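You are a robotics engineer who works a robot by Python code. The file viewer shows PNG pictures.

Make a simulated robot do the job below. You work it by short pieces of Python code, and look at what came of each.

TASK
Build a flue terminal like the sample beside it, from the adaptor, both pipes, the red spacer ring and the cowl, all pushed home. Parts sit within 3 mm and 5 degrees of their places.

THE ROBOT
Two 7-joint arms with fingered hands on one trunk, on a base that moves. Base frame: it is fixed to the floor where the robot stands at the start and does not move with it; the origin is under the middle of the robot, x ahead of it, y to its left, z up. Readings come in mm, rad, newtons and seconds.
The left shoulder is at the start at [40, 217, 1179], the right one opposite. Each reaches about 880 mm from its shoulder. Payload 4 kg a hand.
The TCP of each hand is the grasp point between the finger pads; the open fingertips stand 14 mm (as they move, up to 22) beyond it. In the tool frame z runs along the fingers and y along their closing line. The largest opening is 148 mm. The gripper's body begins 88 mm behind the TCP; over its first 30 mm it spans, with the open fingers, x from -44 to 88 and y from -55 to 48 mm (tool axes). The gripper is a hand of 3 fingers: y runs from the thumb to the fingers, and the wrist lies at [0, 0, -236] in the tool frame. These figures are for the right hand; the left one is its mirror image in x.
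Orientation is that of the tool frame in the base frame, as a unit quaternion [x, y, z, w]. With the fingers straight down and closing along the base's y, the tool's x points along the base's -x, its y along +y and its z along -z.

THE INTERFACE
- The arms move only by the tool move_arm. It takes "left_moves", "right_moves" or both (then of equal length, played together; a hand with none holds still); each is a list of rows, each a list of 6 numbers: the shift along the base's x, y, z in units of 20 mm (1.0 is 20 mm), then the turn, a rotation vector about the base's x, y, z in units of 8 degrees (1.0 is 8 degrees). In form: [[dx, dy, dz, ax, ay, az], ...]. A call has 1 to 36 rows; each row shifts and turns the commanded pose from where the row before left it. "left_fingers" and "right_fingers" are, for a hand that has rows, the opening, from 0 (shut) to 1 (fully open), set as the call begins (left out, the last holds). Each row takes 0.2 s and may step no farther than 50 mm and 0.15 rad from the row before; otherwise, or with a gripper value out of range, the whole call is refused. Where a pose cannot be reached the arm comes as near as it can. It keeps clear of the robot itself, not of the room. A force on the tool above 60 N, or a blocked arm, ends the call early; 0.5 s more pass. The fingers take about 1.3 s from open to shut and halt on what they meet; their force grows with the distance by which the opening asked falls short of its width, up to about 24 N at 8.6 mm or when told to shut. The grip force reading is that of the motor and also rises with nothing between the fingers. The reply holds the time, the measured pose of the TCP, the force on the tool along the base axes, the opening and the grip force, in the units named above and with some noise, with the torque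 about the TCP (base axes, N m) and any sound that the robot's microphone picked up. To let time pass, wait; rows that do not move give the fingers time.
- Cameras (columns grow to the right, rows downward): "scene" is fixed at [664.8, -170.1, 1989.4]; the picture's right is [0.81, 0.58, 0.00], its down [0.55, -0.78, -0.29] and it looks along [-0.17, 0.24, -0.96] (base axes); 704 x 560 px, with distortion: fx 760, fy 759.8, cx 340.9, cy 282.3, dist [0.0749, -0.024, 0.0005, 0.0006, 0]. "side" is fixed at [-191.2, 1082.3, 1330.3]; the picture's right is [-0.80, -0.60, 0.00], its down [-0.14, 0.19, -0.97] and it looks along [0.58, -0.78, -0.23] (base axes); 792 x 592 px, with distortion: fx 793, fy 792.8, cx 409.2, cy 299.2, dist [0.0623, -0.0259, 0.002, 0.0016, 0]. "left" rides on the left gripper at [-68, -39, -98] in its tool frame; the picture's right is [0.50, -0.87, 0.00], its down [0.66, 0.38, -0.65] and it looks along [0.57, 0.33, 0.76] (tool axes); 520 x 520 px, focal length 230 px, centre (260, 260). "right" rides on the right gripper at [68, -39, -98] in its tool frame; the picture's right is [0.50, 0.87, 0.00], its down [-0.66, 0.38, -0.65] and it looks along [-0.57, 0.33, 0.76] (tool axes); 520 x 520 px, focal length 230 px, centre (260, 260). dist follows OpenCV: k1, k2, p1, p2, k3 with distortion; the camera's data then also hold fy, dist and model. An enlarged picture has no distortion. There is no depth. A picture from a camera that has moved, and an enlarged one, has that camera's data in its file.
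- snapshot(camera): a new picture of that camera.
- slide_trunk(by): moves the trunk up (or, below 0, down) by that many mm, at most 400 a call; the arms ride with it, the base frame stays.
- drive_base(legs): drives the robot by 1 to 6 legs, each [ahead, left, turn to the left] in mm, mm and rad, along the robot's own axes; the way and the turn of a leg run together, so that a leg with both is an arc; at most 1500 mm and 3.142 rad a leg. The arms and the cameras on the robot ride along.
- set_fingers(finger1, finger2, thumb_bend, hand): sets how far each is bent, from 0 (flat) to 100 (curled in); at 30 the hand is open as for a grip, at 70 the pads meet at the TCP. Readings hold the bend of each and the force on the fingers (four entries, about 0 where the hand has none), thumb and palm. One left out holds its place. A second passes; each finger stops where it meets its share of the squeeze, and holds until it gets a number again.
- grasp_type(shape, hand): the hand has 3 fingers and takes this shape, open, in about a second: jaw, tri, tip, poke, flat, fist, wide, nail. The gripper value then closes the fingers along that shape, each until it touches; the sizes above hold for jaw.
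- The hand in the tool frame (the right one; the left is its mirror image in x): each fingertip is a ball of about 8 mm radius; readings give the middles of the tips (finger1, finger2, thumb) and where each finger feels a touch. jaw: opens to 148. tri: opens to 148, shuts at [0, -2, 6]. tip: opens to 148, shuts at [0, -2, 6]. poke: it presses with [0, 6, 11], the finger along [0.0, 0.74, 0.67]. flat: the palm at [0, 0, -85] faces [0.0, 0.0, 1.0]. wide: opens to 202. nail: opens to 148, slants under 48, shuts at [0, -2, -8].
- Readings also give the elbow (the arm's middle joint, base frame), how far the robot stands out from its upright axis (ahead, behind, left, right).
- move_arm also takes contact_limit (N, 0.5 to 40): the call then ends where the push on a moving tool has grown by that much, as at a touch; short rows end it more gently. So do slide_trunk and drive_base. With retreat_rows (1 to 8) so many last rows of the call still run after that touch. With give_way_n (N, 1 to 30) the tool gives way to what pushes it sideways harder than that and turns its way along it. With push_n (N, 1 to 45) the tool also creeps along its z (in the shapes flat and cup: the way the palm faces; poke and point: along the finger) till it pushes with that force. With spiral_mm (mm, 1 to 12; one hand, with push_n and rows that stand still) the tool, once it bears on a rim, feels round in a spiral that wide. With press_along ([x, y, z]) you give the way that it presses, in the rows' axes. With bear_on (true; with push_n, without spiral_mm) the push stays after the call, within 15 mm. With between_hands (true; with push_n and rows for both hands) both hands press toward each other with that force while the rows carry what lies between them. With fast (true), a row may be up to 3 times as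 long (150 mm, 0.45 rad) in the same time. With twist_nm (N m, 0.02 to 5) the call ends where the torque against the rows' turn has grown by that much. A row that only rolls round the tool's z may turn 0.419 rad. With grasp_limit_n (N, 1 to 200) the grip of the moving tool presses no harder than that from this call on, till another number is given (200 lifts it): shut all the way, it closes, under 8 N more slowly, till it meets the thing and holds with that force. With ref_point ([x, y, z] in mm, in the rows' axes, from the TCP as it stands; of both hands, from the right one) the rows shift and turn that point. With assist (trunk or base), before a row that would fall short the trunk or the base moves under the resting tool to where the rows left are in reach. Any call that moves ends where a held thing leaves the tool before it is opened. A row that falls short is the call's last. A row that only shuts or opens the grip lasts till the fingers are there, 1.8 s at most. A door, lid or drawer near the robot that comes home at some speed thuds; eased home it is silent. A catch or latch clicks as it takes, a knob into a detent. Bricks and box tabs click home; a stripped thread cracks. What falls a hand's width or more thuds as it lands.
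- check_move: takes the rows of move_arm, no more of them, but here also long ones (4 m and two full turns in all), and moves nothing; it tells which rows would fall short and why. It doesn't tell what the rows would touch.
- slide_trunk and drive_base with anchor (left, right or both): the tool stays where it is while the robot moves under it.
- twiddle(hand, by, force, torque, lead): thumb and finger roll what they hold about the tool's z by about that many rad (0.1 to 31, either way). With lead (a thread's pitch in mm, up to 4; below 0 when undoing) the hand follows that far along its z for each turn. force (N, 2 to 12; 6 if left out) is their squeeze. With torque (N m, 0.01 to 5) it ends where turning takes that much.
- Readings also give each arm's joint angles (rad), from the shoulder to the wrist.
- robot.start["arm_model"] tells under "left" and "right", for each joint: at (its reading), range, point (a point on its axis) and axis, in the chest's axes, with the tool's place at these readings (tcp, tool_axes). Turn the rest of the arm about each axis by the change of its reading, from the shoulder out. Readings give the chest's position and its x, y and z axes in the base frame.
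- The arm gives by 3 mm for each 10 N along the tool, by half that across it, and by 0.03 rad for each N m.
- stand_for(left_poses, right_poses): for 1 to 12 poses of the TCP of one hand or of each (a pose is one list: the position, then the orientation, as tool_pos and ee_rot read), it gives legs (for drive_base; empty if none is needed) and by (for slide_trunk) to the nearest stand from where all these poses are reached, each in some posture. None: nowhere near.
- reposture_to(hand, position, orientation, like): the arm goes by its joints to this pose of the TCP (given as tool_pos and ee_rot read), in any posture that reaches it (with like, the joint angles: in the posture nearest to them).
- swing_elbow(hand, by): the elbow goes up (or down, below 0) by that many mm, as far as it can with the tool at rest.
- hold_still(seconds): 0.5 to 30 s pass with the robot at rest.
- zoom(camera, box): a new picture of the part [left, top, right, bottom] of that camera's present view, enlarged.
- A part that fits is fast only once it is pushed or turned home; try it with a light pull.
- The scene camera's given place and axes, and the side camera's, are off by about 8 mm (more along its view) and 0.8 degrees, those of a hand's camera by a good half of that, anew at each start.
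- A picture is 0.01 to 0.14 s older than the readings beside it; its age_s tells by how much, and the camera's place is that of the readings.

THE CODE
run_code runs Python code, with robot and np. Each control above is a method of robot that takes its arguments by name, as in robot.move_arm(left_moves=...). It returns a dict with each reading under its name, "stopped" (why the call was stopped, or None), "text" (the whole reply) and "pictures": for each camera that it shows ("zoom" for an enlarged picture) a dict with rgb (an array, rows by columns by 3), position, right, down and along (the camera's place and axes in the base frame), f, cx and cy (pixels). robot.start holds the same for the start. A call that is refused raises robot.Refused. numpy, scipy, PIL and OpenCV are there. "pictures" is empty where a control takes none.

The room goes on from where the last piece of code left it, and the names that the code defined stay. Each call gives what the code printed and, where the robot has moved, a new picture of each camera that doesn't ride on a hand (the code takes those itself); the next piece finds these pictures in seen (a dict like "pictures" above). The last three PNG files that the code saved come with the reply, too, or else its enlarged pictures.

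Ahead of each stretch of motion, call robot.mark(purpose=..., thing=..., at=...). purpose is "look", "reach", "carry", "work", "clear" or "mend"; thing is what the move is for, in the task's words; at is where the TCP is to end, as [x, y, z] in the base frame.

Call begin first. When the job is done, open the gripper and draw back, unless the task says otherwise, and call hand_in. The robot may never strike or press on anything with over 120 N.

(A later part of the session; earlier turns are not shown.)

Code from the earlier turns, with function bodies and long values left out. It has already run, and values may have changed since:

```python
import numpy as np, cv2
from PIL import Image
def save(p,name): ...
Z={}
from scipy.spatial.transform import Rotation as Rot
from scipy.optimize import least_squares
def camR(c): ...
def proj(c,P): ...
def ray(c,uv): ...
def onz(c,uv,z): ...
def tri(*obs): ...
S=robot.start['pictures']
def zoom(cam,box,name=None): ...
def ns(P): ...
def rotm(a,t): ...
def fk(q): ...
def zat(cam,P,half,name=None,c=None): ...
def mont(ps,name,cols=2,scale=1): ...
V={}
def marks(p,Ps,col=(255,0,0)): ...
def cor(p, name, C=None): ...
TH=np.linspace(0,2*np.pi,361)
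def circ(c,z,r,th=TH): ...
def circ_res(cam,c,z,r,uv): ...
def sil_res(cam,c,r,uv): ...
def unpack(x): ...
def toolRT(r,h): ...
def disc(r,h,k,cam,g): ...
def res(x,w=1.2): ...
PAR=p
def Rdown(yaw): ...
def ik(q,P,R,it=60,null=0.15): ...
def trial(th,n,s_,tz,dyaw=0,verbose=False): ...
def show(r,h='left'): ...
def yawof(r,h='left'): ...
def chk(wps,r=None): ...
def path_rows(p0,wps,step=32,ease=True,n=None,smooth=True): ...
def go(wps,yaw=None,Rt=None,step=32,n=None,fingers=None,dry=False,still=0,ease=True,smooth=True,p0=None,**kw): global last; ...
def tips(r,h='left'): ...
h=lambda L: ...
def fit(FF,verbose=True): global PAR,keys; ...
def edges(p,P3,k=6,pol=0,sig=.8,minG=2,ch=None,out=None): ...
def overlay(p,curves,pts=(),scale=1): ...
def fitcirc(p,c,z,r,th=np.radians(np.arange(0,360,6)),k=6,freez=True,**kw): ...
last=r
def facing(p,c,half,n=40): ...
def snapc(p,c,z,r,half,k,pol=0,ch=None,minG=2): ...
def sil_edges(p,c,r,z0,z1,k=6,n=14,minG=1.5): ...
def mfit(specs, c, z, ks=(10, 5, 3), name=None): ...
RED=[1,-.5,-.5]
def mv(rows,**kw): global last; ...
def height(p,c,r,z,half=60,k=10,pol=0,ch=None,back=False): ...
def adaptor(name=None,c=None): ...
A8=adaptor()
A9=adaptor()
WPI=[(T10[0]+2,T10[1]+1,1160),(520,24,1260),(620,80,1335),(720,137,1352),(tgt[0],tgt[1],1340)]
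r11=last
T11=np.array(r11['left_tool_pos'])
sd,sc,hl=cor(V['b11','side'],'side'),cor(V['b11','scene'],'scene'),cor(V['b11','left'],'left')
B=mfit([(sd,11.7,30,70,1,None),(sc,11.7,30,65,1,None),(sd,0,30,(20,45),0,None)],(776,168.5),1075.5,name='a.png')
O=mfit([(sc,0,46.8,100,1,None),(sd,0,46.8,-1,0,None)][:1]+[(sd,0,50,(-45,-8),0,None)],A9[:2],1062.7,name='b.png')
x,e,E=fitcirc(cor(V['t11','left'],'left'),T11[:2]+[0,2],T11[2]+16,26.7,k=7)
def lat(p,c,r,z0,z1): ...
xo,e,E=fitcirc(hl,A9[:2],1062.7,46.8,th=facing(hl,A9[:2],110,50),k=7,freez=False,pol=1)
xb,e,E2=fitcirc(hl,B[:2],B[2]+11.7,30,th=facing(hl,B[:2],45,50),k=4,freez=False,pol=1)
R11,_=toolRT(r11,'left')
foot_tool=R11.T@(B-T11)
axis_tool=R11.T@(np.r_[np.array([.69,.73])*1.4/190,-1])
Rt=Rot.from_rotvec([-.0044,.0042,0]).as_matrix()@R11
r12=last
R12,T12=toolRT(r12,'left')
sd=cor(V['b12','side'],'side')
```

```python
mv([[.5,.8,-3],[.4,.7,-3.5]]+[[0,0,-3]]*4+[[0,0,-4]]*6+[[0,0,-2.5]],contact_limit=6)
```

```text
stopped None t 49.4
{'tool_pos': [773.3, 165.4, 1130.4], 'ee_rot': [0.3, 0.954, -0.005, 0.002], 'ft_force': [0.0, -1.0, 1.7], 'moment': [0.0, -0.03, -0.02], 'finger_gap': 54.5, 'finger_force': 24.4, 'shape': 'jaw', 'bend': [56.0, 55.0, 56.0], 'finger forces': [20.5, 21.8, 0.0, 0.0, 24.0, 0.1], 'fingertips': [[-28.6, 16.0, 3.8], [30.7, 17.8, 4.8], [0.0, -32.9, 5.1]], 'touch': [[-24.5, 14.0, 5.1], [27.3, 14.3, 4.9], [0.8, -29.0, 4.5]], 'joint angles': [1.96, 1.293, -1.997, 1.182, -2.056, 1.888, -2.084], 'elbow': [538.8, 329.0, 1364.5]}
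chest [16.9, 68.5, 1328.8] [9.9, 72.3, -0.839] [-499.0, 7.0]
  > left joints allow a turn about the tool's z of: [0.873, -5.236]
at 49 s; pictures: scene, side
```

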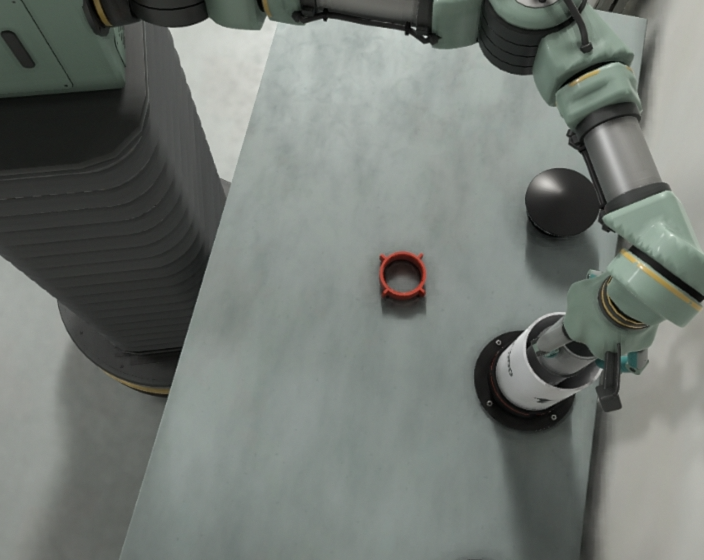

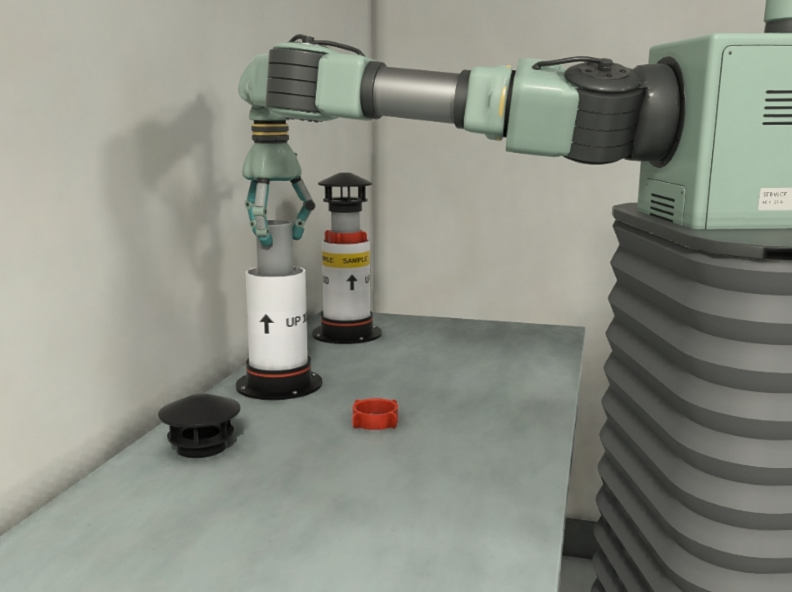

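```python
robot.mark(purpose='work',thing='inner pipe',at=[773.3,165.4,1128.5])
mv([[0,0,0]]*6,push_n=25)
p=cor(zat('side',(773,168,1110),66,c=S['side']),'side');o=height(p,A9[:2],26.7,1145,half=35,k=6);print(o[:3],o[0]-A9[2])
Image.fromarray(overlay(p,[circ(A9[:2],A9[2]+287,26.7,TH[::10])],[o[3]])).save('a.png')
```

```text
stopped None t 50.7
{'tool_pos': [773.9, 163.4, 1127.2], 'ee_rot': [0.3, 0.954, -0.004, 0.007], 'ft_force': [3.9, 2.2, 21.6], 'mean force': [2.64, 0.73, 15.1], 'moment': [0.11, -0.01, 0.09], 'finger_gap': 55.0, 'finger_force': 24.2, 'shape': 'jaw', 'bend': [56.0, 55.0, 56.0], 'finger forces': [24.3, 25.4, 0.0, 0.1, 23.4, 0.0], 'fingertips': [[-29.9, 17.2, 4.7], [29.5, 18.5, 5.0], [-0.6, -32.7, 4.8]], 'touch': [[-26.4, 14.9, 5.1], [27.3, 16.2, 5.7], [0.7, -27.4, 5.2]], 'joint angles': [1.941, 1.29, -1.988, 1.175, -2.046, 1.868, -2.073], 'elbow': [538.4, 322.6, 1365.7]}
chest [13.9, 68.1, 1329.3] [10.0, 72.4, -0.839] [-499.0, 7.0]
  > left joints allow a turn about the tool's z of: [0.873, -5.061]
  > heard: snap
(np.float64(1144.6977399253872), 34, np.float64(0.03531229825866321)) 287.06726878674283
at 51 s; pictures: scene, side, a.png
```

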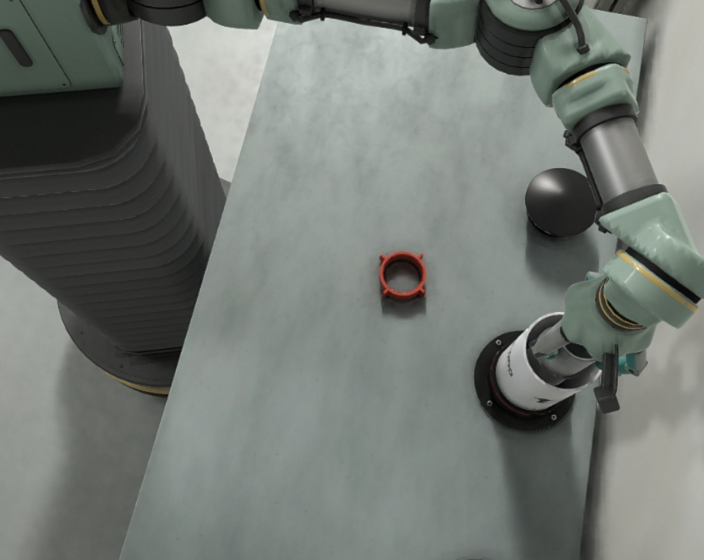

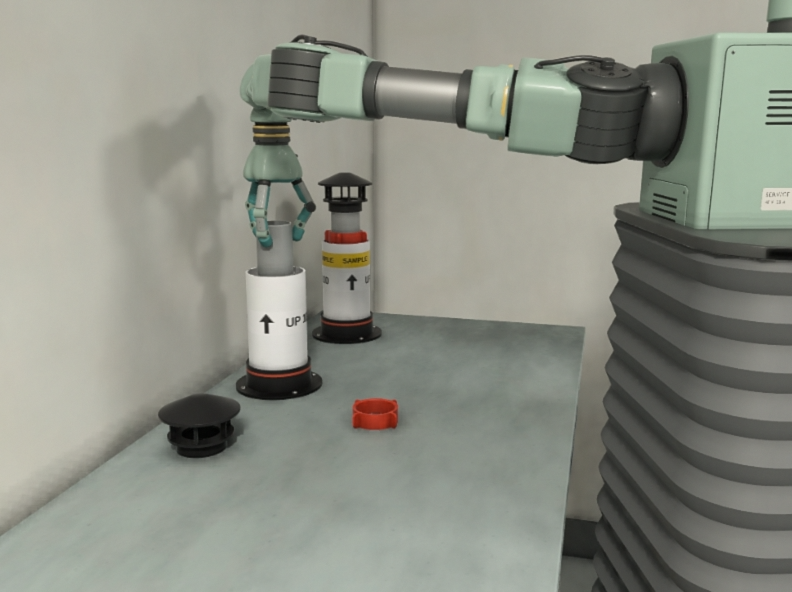

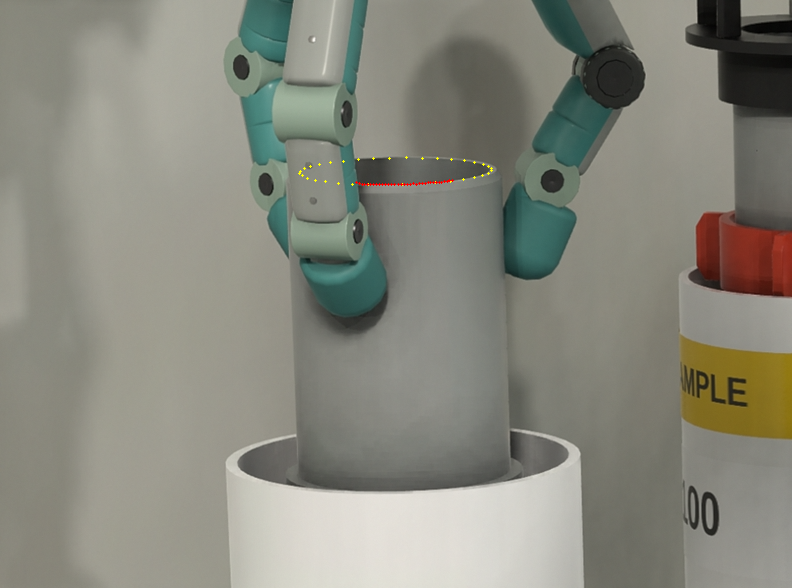

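```python
mv([[0,0,2.7]]*5+[[0,0,0]]*3)
p=cor(zat('side',(773,168,1110),66,c=S['side']),'side');o=height(p,A9[:2],26.7,1145,half=35,k=6);print(o[:3],o[0]-A9[2])
Image.fromarray(overlay(p,[circ(A9[:2],A9[2]+287,26.7,TH[::10])],[o[3]])).save('a.png')
print(adaptor(c=A9))
```

```text
stopped None t 52.4
{'tool_pos': [772.1, 165.2, 1128.7], 'ee_rot': [0.301, 0.954, -0.004, 0.001], 'ft_force': [-0.7, -2.6, -0.5], 'mean force': [-0.27, -1.91, -0.81], 'moment': [-0.01, 0.04, -0.02], 'finger_gap': 54.9, 'finger_force': 23.6, 'shape': 'jaw', 'bend': [56.0, 55.0, 56.0], 'finger forces': [21.7, 22.0, 0.1, 0.0, 23.6, 0.0], 'fingertips': [[-29.6, 17.7, 4.5], [29.5, 18.5, 5.0], [-0.2, -33.6, 4.7]], 'touch': [[-25.8, 14.9, 5.0], [26.3, 16.6, 5.4], [1.7, -28.2, 5.1]], 'joint angles': [1.957, 1.297, -1.99, 1.185, -2.058, 1.892, -2.084], 'elbow': [538.4, 329.1, 1365.1]}
chest [17.5, 69.5, 1329.6] [9.9, 72.3, -0.839] [-500.0, 6.0]
  > left joints allow a turn about the tool's z of: [0.873, -5.236]
(np.float64(1144.8094045681548), 36, np.float64(0.25003427199212735)) 287.1789334295105
[772.2  166.99 857.84] [(39, -0.48, 0.97), (40, 0.28, 0.41), (20, 0.05, 1.14)]
[772.2  166.99 857.84]
at 52 s; pictures: scene, side, a.png
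```

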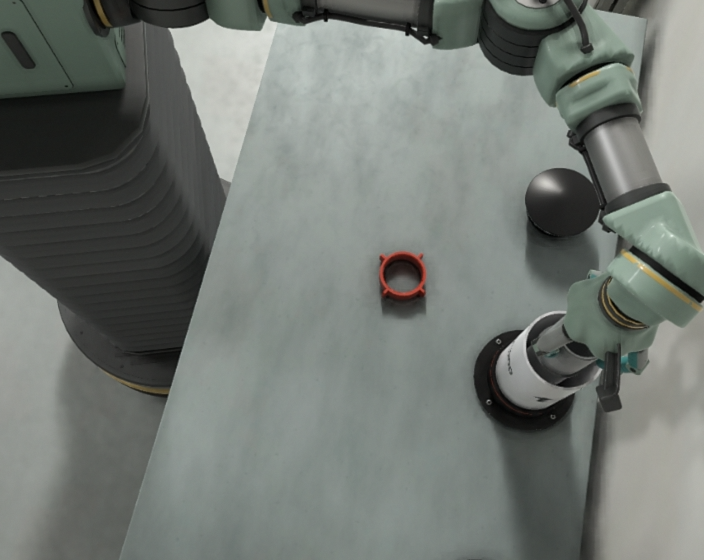

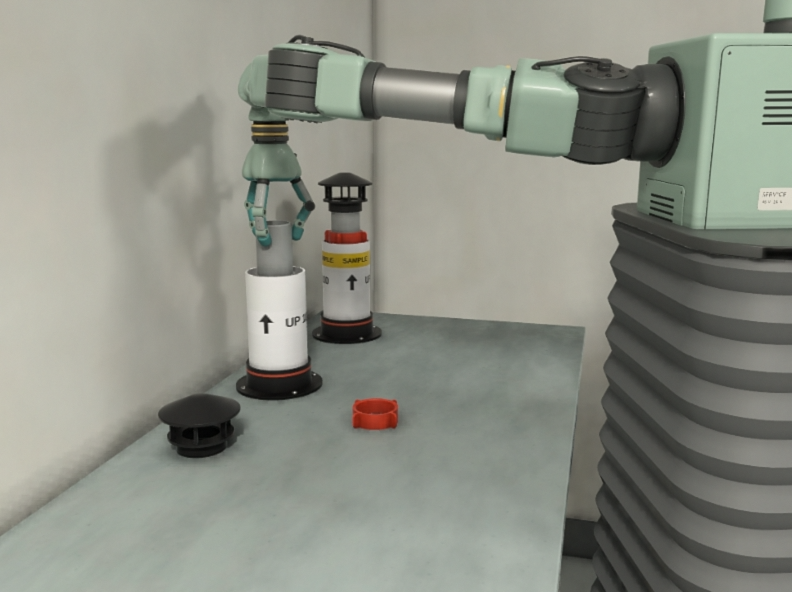

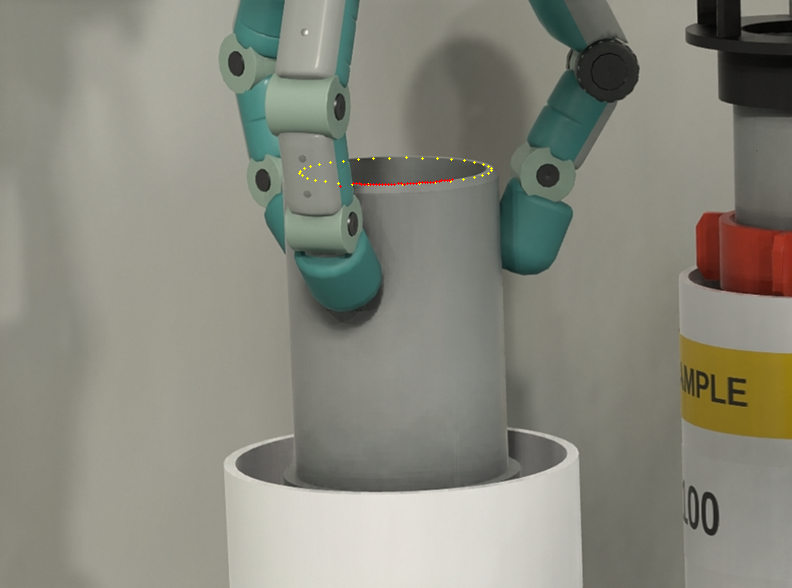

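```python
mv([[0,0,1.25]]*2+[[0,0,0]]*3)
p=cor(zat('side',(773,168,1110),66,c=S['side']),'side');o=height(p,A9[:2],26.7,1145,half=35,k=6);print(o[:3],o[0]-A9[2])
print(adaptor(c=A9))
pr=cor(zoom('scene',[363,245,443,309],'a.png'),'scene');print(np.abs(pr['rgb'].astype(int)-Z['ring_s']['rgb']).mean())
fn=onz(pr,[(166,82),(516,73),(541,411),(172,435)],PAR['zt']+23.6);print(fn.mean(0));fn-=fn.mean(0)
print(np.degrees(np.arctan2(fn[:,1],fn[:,0])))
```

```text
stopped None t 53.5
{'tool_pos': [772.6, 166.6, 1129.1], 'ee_rot': [0.301, 0.954, -0.004, 0.001], 'ft_force': [-0.8, -1.3, -5.4], 'mean force': [-0.05, -0.53, -5.05], 'moment': [-0.02, -0.04, 0.0], 'finger_gap': 54.9, 'finger_force': 24.2, 'shape': 'jaw', 'bend': [56.0, 55.0, 56.0], 'finger forces': [21.4, 21.9, 0.0, 0.1, 22.6, 0.0], 'fingertips': [[-29.6, 17.7, 4.5], [29.5, 18.5, 5.0], [-0.2, -33.6, 4.7]], 'touch': [[-26.1, 15.5, 5.6], [27.5, 16.0, 5.3], [1.6, -27.8, 4.7]], 'joint angles': [1.96, 1.299, -1.99, 1.187, -2.061, 1.895, -2.086], 'elbow': [536.2, 328.7, 1364.6]}
chest [18.5, 69.2, 1328.6] [9.9, 72.4, -0.839] [-500.0, 6.0]
  > left joints allow a turn about the tool's z of: [0.873, -5.236]
(np.float64(1144.7329969664427), 37, np.float64(0.48338488045200834)) 287.10252582779833
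[772.28 168.17 857.87] [(39, -0.21, 0.95), (40, 0.27, 0.32), (20, -0.05, 1.15)]
[772.28 168.17 857.87]
4.686103093546477
[534.38 191.19 881.69]
[171.4   83.    -6.3  -96.97]
at 54 s; pictures: scene, side, a.png
```

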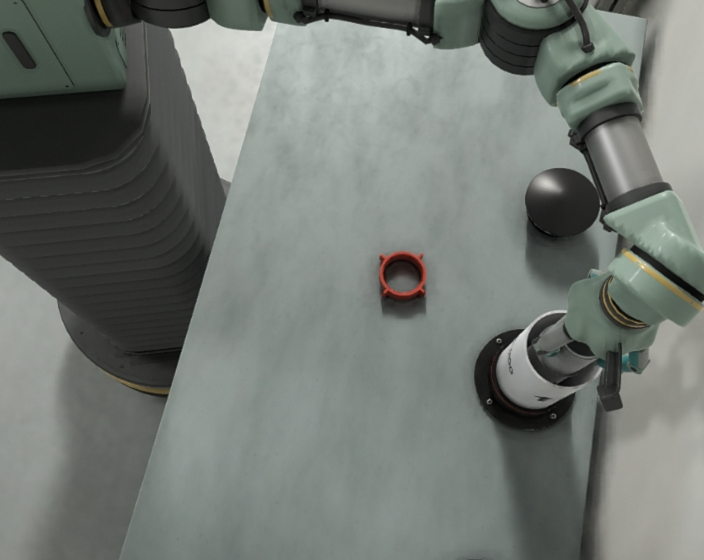

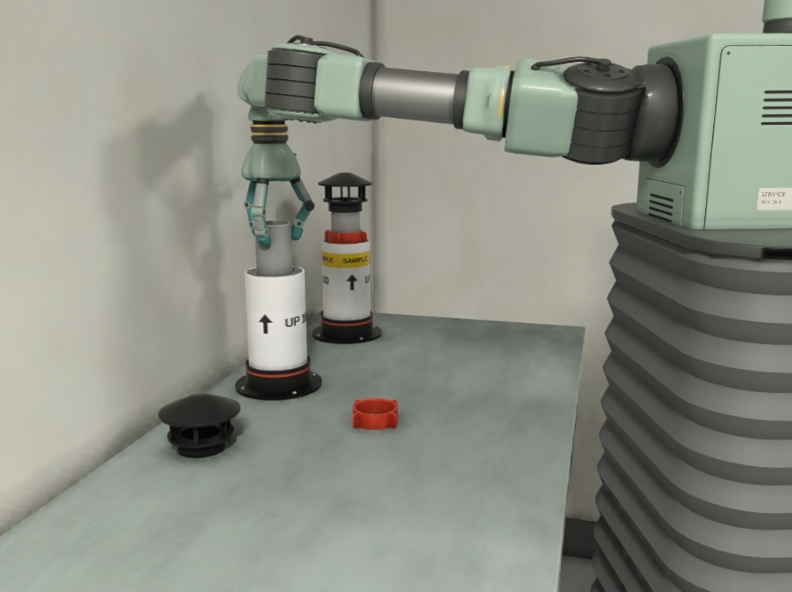

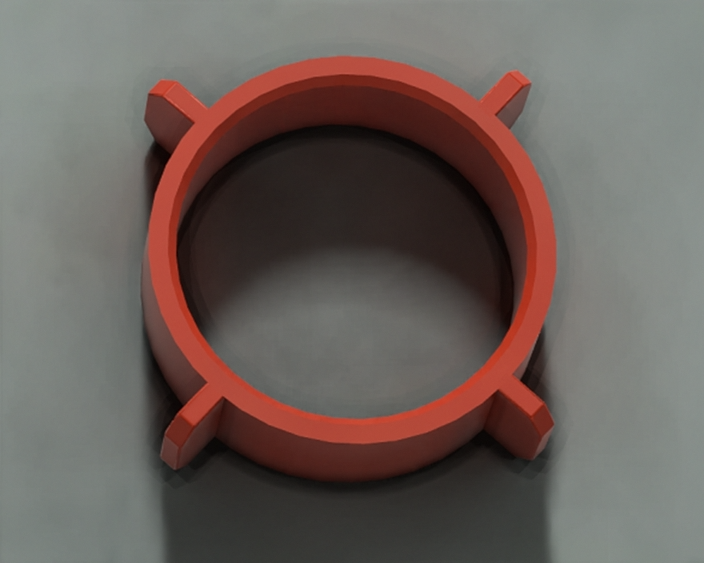

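```python
SC=np.array([PAR['sx'],PAR['sy']]);zt=PAR['zt']
V['s_top','side']=zat('side',(890,-146,1140),66,'a.png',c=S['side'])
ps=cor(V['sampb','side'],'side')
w=onz(ps,[(149,438),(401,457)],zt+9)[:,:2]-SC;print('sample screws',np.degrees(np.arctan2(w[:,1],w[:,0])),np.linalg.norm(w,axis=1))
V['a13','scene']=zat('scene',(773,168,905),64,'b.png',c=cor(S['scene'],'scene'))
V['c13','side']=zat('side',(677,400,895),66,'c.png',c=S['side'])
w=onz(cor(V['a8','scene'],'scene'),[(168,109),(118,446),(468,520)],zt+9)[:,:2]-A8[:2];print('my screws',np.degrees(np.arctan2(w[:,1],w[:,0])),np.linalg.norm(w,axis=1))
```

```text
sample screws [ 68.46 157.17] [67.05 66.41]
my screws [ 158.7  -111.1   -20.75] [66.34 65.66 66.23]
at 54 s; pictures: a.png, b.png, c.png
```

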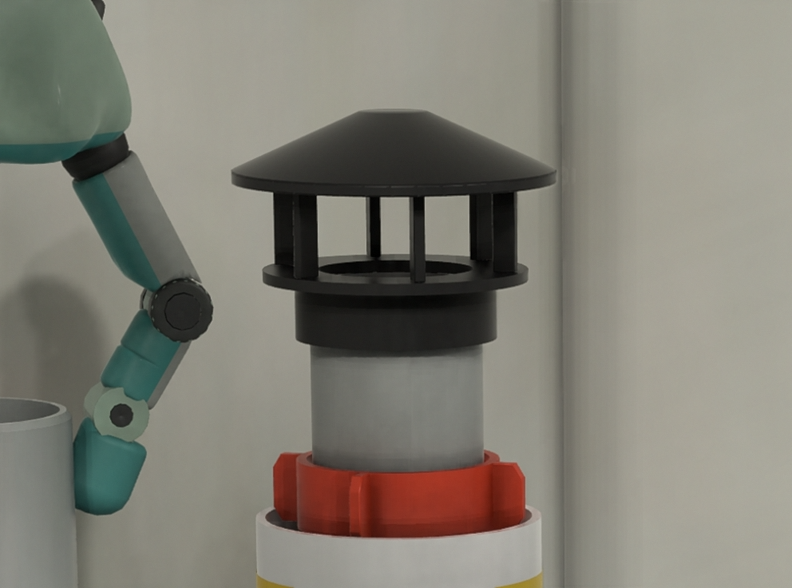

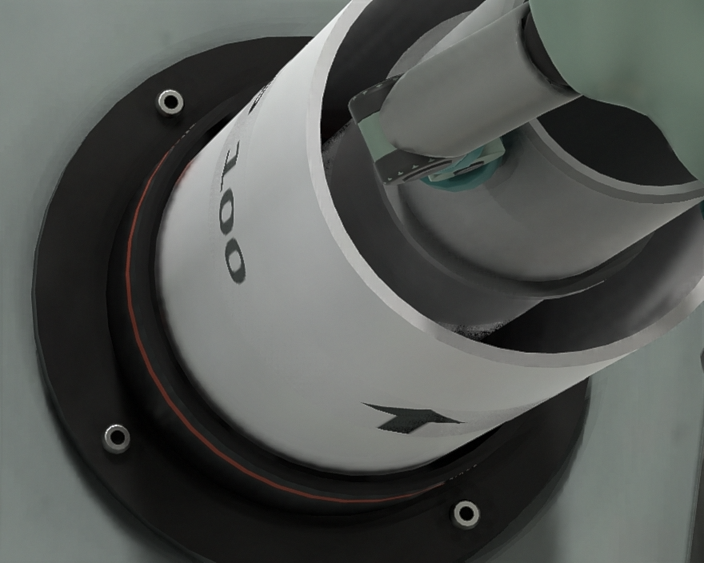

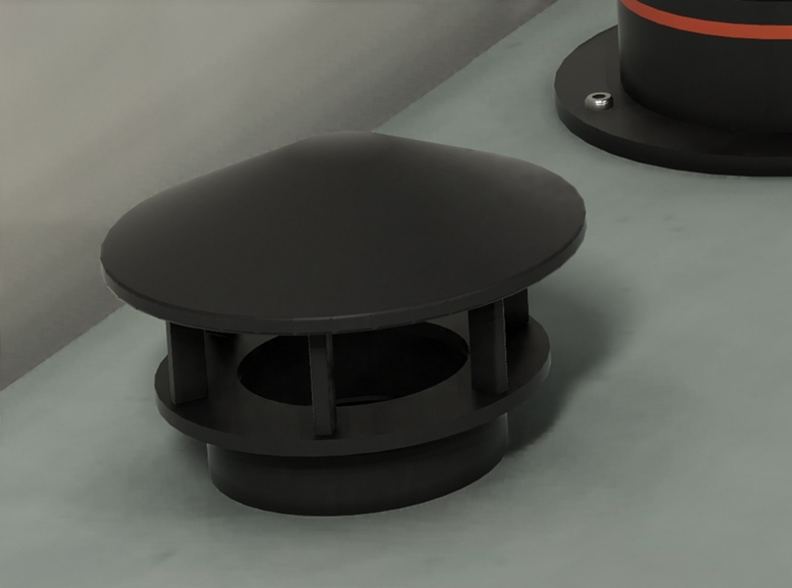

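```python
robot.mark(purpose='clear',thing='inner pipe',at=[770,166,1173])
mv([[0,0,-1],[0,0,-.5],[0,0,0],[0,0,5],[0,0,12],[0,0,15],[-3,0,13]],left_fingers=0.68)
robot.mark(purpose='reach',thing='red spacer ring',at=[534.6,191.5,878])
go([(740,169,1180),(655,178,1160),(570,188,1060),(537,191.3,960),(534.6,191.5,912)],yaw=-52,step=32)
r14=last;T14=np.array(r14['left_tool_pos'])
V['t14','left']=zoom('left',[160,140,360,340])
hl=cor(V['t14','left'],'left')
x,e,E=fitcirc(hl,(534.6,191.5),882,35.4,k=6,ch=RED,pol=-1,freez=False);print(x,e,x-T14)
Image.fromarray(overlay(hl,[circ((534.6,191.5),882,35.4,TH[::10])],[E],2)).save('a.png')
A14=adaptor(c=A9)
```

```text
stopped None t 57.2
{'tool_pos': [768.9, 165.1, 1175.3], 'ee_rot': [0.301, 0.954, -0.003, 0.002], 'ft_force': [-0.2, 0.5, -0.1], 'moment': [0.02, -0.01, -0.02], 'finger_gap': 98.9, 'finger_force': 0.1, 'shape': 'jaw', 'bend': [43.0, 43.0, 44.0], 'finger forces': [0.0, 0.1, 0.1, 0.0, 0.1, 0.1], 'fingertips': [[-49.6, 29.6, 5.9], [49.4, 29.3, 6.5], [-0.6, -57.6, 5.6]], 'joint angles': [2.079, 1.283, -2.009, 1.176, -2.142, 2.042, -2.161], 'elbow': [536.5, 324.9, 1381.6]}
chest [16.5, 69.9, 1328.1] [9.9, 72.3, -0.839] [-500.0, 6.0]
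  > left joints allow a turn about the tool's z of: [0.873, -5.411]
stopped None t 60.7
{'tool_pos': [532.6, 194.0, 912.3], 'ee_rot': [0.438, 0.899, 0.002, -0.001], 'ft_force': [0.4, 0.1, 0.4], 'moment': [-0.02, 0.0, -0.02], 'finger_gap': 98.9, 'finger_force': 0.0, 'shape': 'jaw', 'bend': [43.0, 43.0, 44.0], 'finger forces': [0.0, 0.0, 0.0, 0.1, 0.1, 0.0], 'fingertips': [[-49.6, 29.6, 5.9], [49.4, 29.3, 6.5], [-0.6, -57.6, 5.6]], 'joint angles': [1.656, 1.581, -2.349, 2.112, -2.297, 1.168, -1.304], 'elbow': [484.4, 416.7, 1311.6]}
chest [15.8, 69.4, 1328.6] [9.9, 72.4, -0.839] [-500.0, 6.0]
  > left joints allow a turn about the tool's z of: [1.571, -4.189]
[535.33 193.04 882.  ] 0.6568736179684072 [  2.73  -0.96 -30.3 ]
[772.6  168.13 857.62] [(40, -0.09, 0.42), (40, 0.89, 0.89), (25, 0.18, 1.02)]
at 61 s; pictures: scene, side, a.png
```

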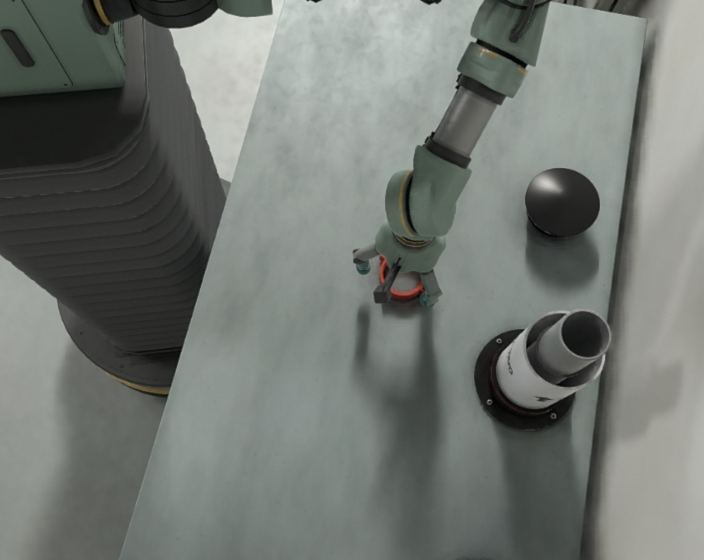

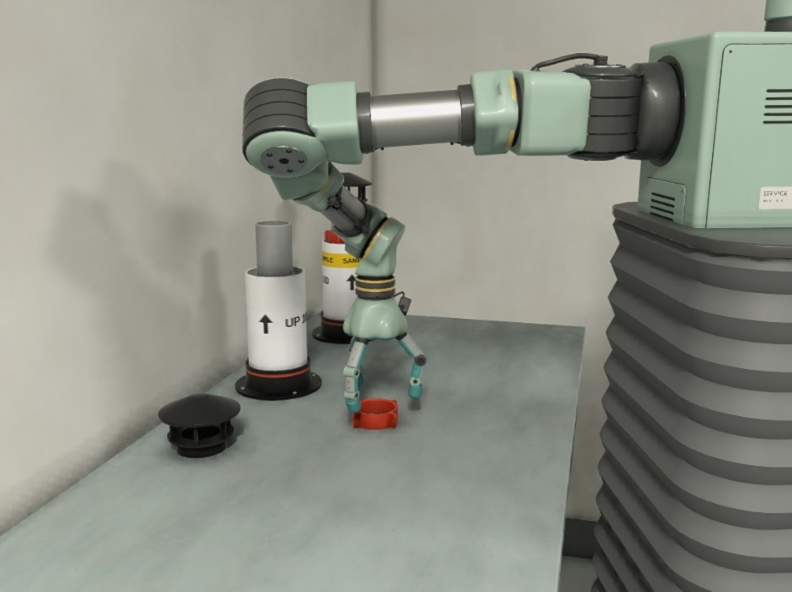

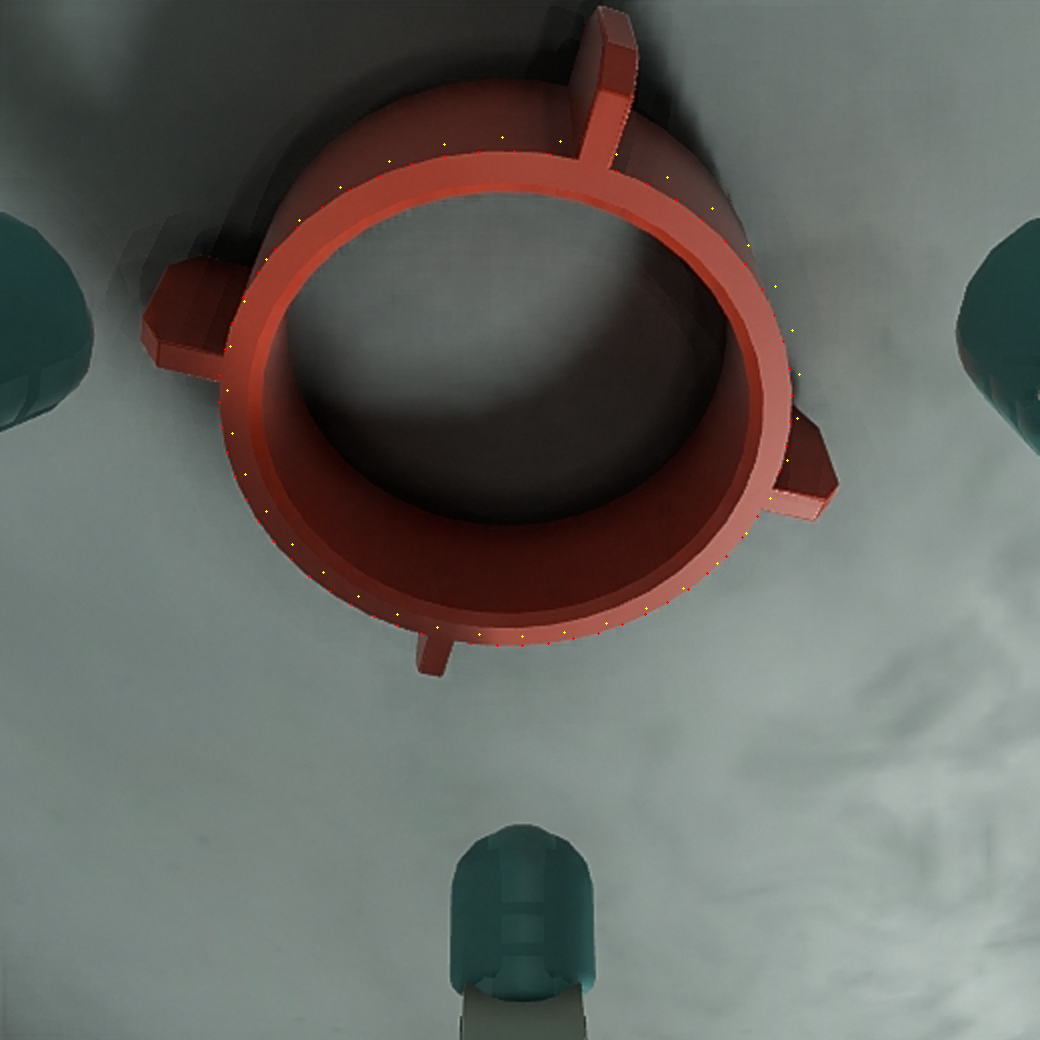

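```python
go([T14+[2.6,-2.3,-14],T14+[2.6,-2.3,-34]],step=10)
mv([[0,0,0]],left_fingers=0.0)
r15=last;R15,T15=toolRT(r15,'left')
V['t15','left']=zoom('left',[160,160,360,360])
hl=cor(V['t15','left'],'left')
x,e,E=fitcirc(hl,(535.3,193),882,35.4,k=8,ch=RED,pol=-1,freez=False);print(x,e,x-T15)
Image.fromarray(overlay(hl,[],[E],2)).save('a.png')
V['t15','side']=zat('side',T15,66,'b.png',c=S['side'])
tgt=A14[:2]+[.4,.4]-np.array([534.6,191.4])+T15[:2];print(tgt)
WPR=[(T15[0]+2,T15[1],920),(575,187,1060),(655,180,1165),(735,173,1190),(tgt[0],tgt[1],1175)]
go(WPR,yaw=-21,dry=True,step=28)
```

```text
stopped None t 63.0
{'tool_pos': [538.1, 190.2, 877.2], 'ee_rot': [0.438, 0.899, 0.002, -0.001], 'ft_force': [1.1, 0.2, -0.4], 'moment': [-0.01, -0.01, 0.01], 'finger_gap': 98.9, 'finger_force': 0.1, 'shape': 'jaw', 'bend': [43.0, 43.0, 44.0], 'finger forces': [0.1, 0.0, 0.0, 0.0, 0.1, 0.0], 'fingertips': [[-49.6, 29.6, 5.9], [49.4, 29.3, 6.5], [-0.6, -57.6, 5.6]], 'joint angles': [1.508, 1.492, -2.323, 2.028, -2.286, 1.011, -1.203], 'elbow': [504.5, 393.0, 1306.7]}
chest [16.4, 68.2, 1327.8] [9.9, 72.3, -0.839] [-501.0, 4.0]
  > left joints allow a turn about the tool's z of: [1.745, -4.189]
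stopped None t 65.2
{'tool_pos': [538.2, 190.2, 877.0], 'ee_rot': [0.438, 0.899, 0.002, -0.001], 'ft_force': [-0.4, 0.4, -0.2], 'mean force': [0.06, -0.05, 0.0], 'moment': [0.0, 0.0, 0.02], 'finger_gap': 64.7, 'finger_force': 23.9, 'shape': 'jaw', 'bend': [53.0, 53.0, 52.0], 'finger forces': [21.5, 21.2, 0.0, 0.1, 21.3, 0.0], 'fingertips': [[-34.6, 19.7, 6.3], [33.5, 19.3, 5.0], [0.5, -40.2, 5.3]], 'touch': [[-29.5, 16.9, 6.1], [30.2, 18.2, 4.9], [-0.7, -34.9, 5.5]], 'joint angles': [1.508, 1.492, -2.323, 2.028, -2.286, 1.011, -1.203], 'elbow': [504.5, 393.0, 1306.7]}
chest [16.5, 68.1, 1327.8] [9.9, 72.3, -0.839] [-499.0, 6.0]
  > left joints allow a turn about the tool's z of: [1.745, -4.189]
[536.4 192.9 882. ] 1.2362106665578323 [-1.8  2.7  5. ]
[776.6  167.33]
[[ 538.2   190.2   877.  ]
 [ 538.31  190.2   884.98]
 [ 539.11  190.2   903.58]
 [ 541.08  190.18  930.11]
 [ 544.78  189.91  956.45]
 [ 550.2   189.4   982.48]
 [ 557.06  188.72 1008.17]
 [ 565.16  187.93 1033.49]
 [ 574.38  187.06 1058.43]
 [ 585.35  186.08 1082.63]
 [ 598.57  184.92 1105.68]
 [ 613.89  183.58 1127.37]
 [ 631.6   182.04 1147.13]
 [ 652.42  180.23 1163.5 ]
 [ 676.12  178.26 1175.37]
 [ 701.03  176.22 1184.44]
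 [ 726.98  173.84 1189.62]
 [ 752.99  170.78 1186.67]
 [ 769.75  168.37 1178.96]
 [ 776.6   167.33 1175.  ]]
every row is in reach
left fingertips at the last pose, as now bent (base frame): [[816.0, 174.0, 1170.0], [752.0, 197.0, 1171.0], [763.0, 130.0, 1171.0]]
at 65 s; pictures: scene, side, a.png, b.png
```

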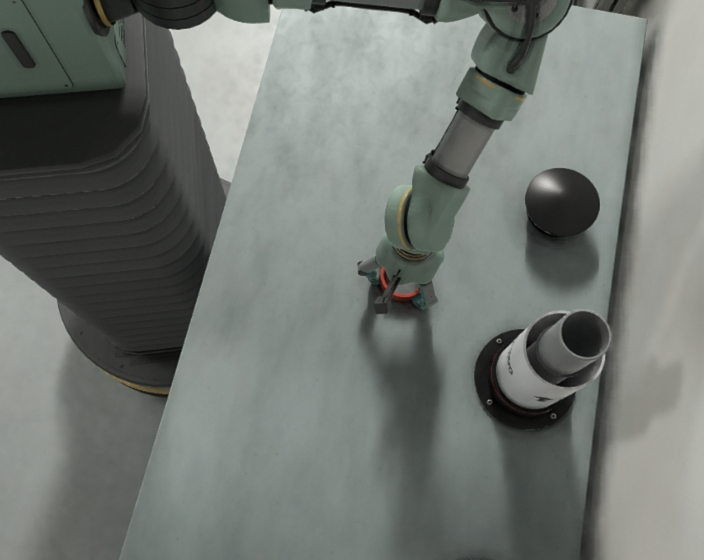

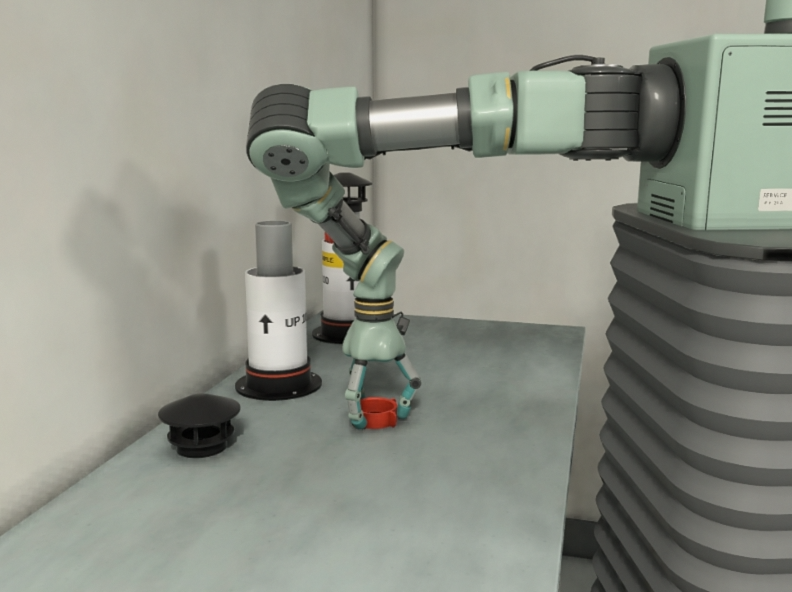

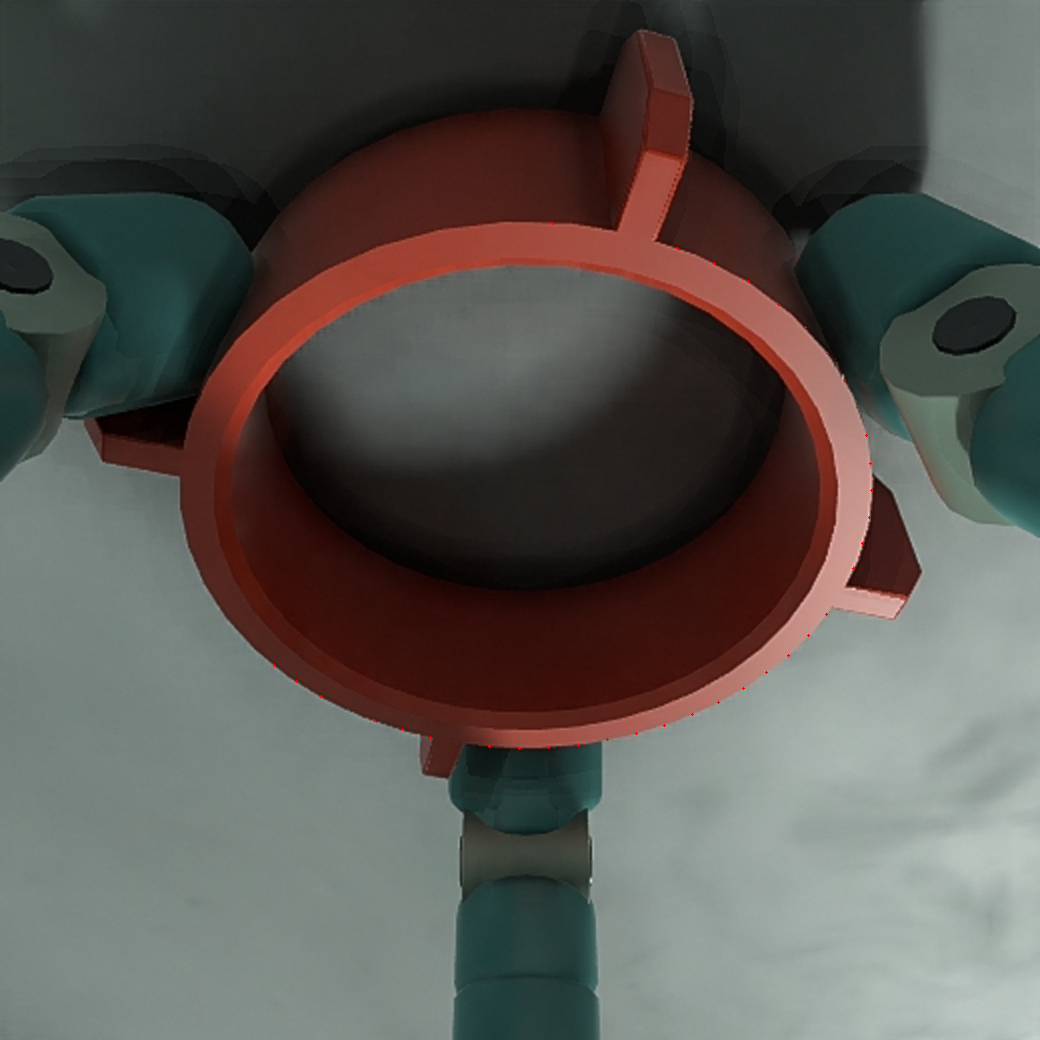

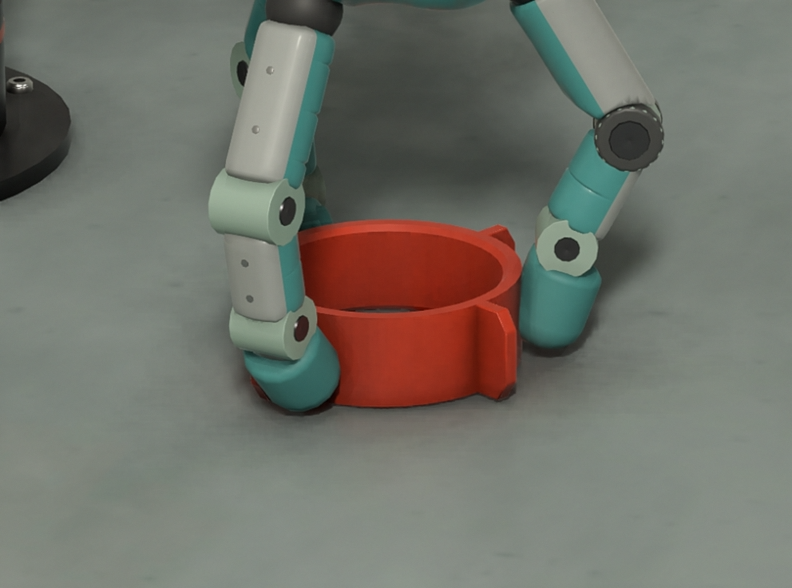

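```python
robot.mark(purpose='carry',thing='red spacer ring',at=[773,168,1077])
WPR=[(T15[0]+2,T15[1],920),(575,187,1060),(650,180,1167),(733,173,1191),(773.3,168.3,1173)]
go(WPR,yaw=-21,step=28,still=1)
r16=last;R16,T16=toolRT(r16,'left')
V['t16','left']=zoom('left',[160,140,360,340]);hl=cor(V['t16','left'],'left')
V['t16','side']=zat('side',(773,168,1140),66,'b.png',c=S['side'])
V['t16','scene']=zat('scene',(773,168,1140),64,'c.png',c=cor(S['scene'],'scene'))
Image.fromarray(overlay(hl,[circ(T16[:2],T16[2]+5,35.4,TH[::10]),circ((773,168.5),1145,26.7,TH[::10])],[],2)).save('a.png')
```

```text
stopped None t 70.0
{'tool_pos': [774.5, 167.4, 1174.2], 'ee_rot': [0.182, 0.983, -0.001, 0.002], 'ft_force': [0.1, 0.3, -0.2], 'moment': [-0.01, -0.01, -0.01], 'finger_gap': 64.6, 'finger_force': 23.9, 'shape': 'jaw', 'bend': [53.0, 53.0, 52.0], 'finger forces': [22.2, 20.9, 0.0, 0.0, 19.9, 0.0], 'fingertips': [[-34.6, 19.7, 6.3], [33.5, 19.3, 5.0], [0.5, -40.2, 5.3]], 'touch': [[-29.7, 18.2, 6.1], [28.3, 18.3, 5.0], [-1.1, -34.6, 4.3]], 'joint angles': [1.747, 1.29, -1.522, 1.147, -2.414, 2.232, -2.044], 'elbow': [542.6, 320.8, 1354.7]}
chest [18.2, 68.3, 1327.8] [9.9, 72.3, -0.839] [-499.0, 6.0]
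  > left joints allow a turn about the tool's z of: [1.047, -5.236]
at 70 s; pictures: scene, side, b.png, c.png, a.png
```

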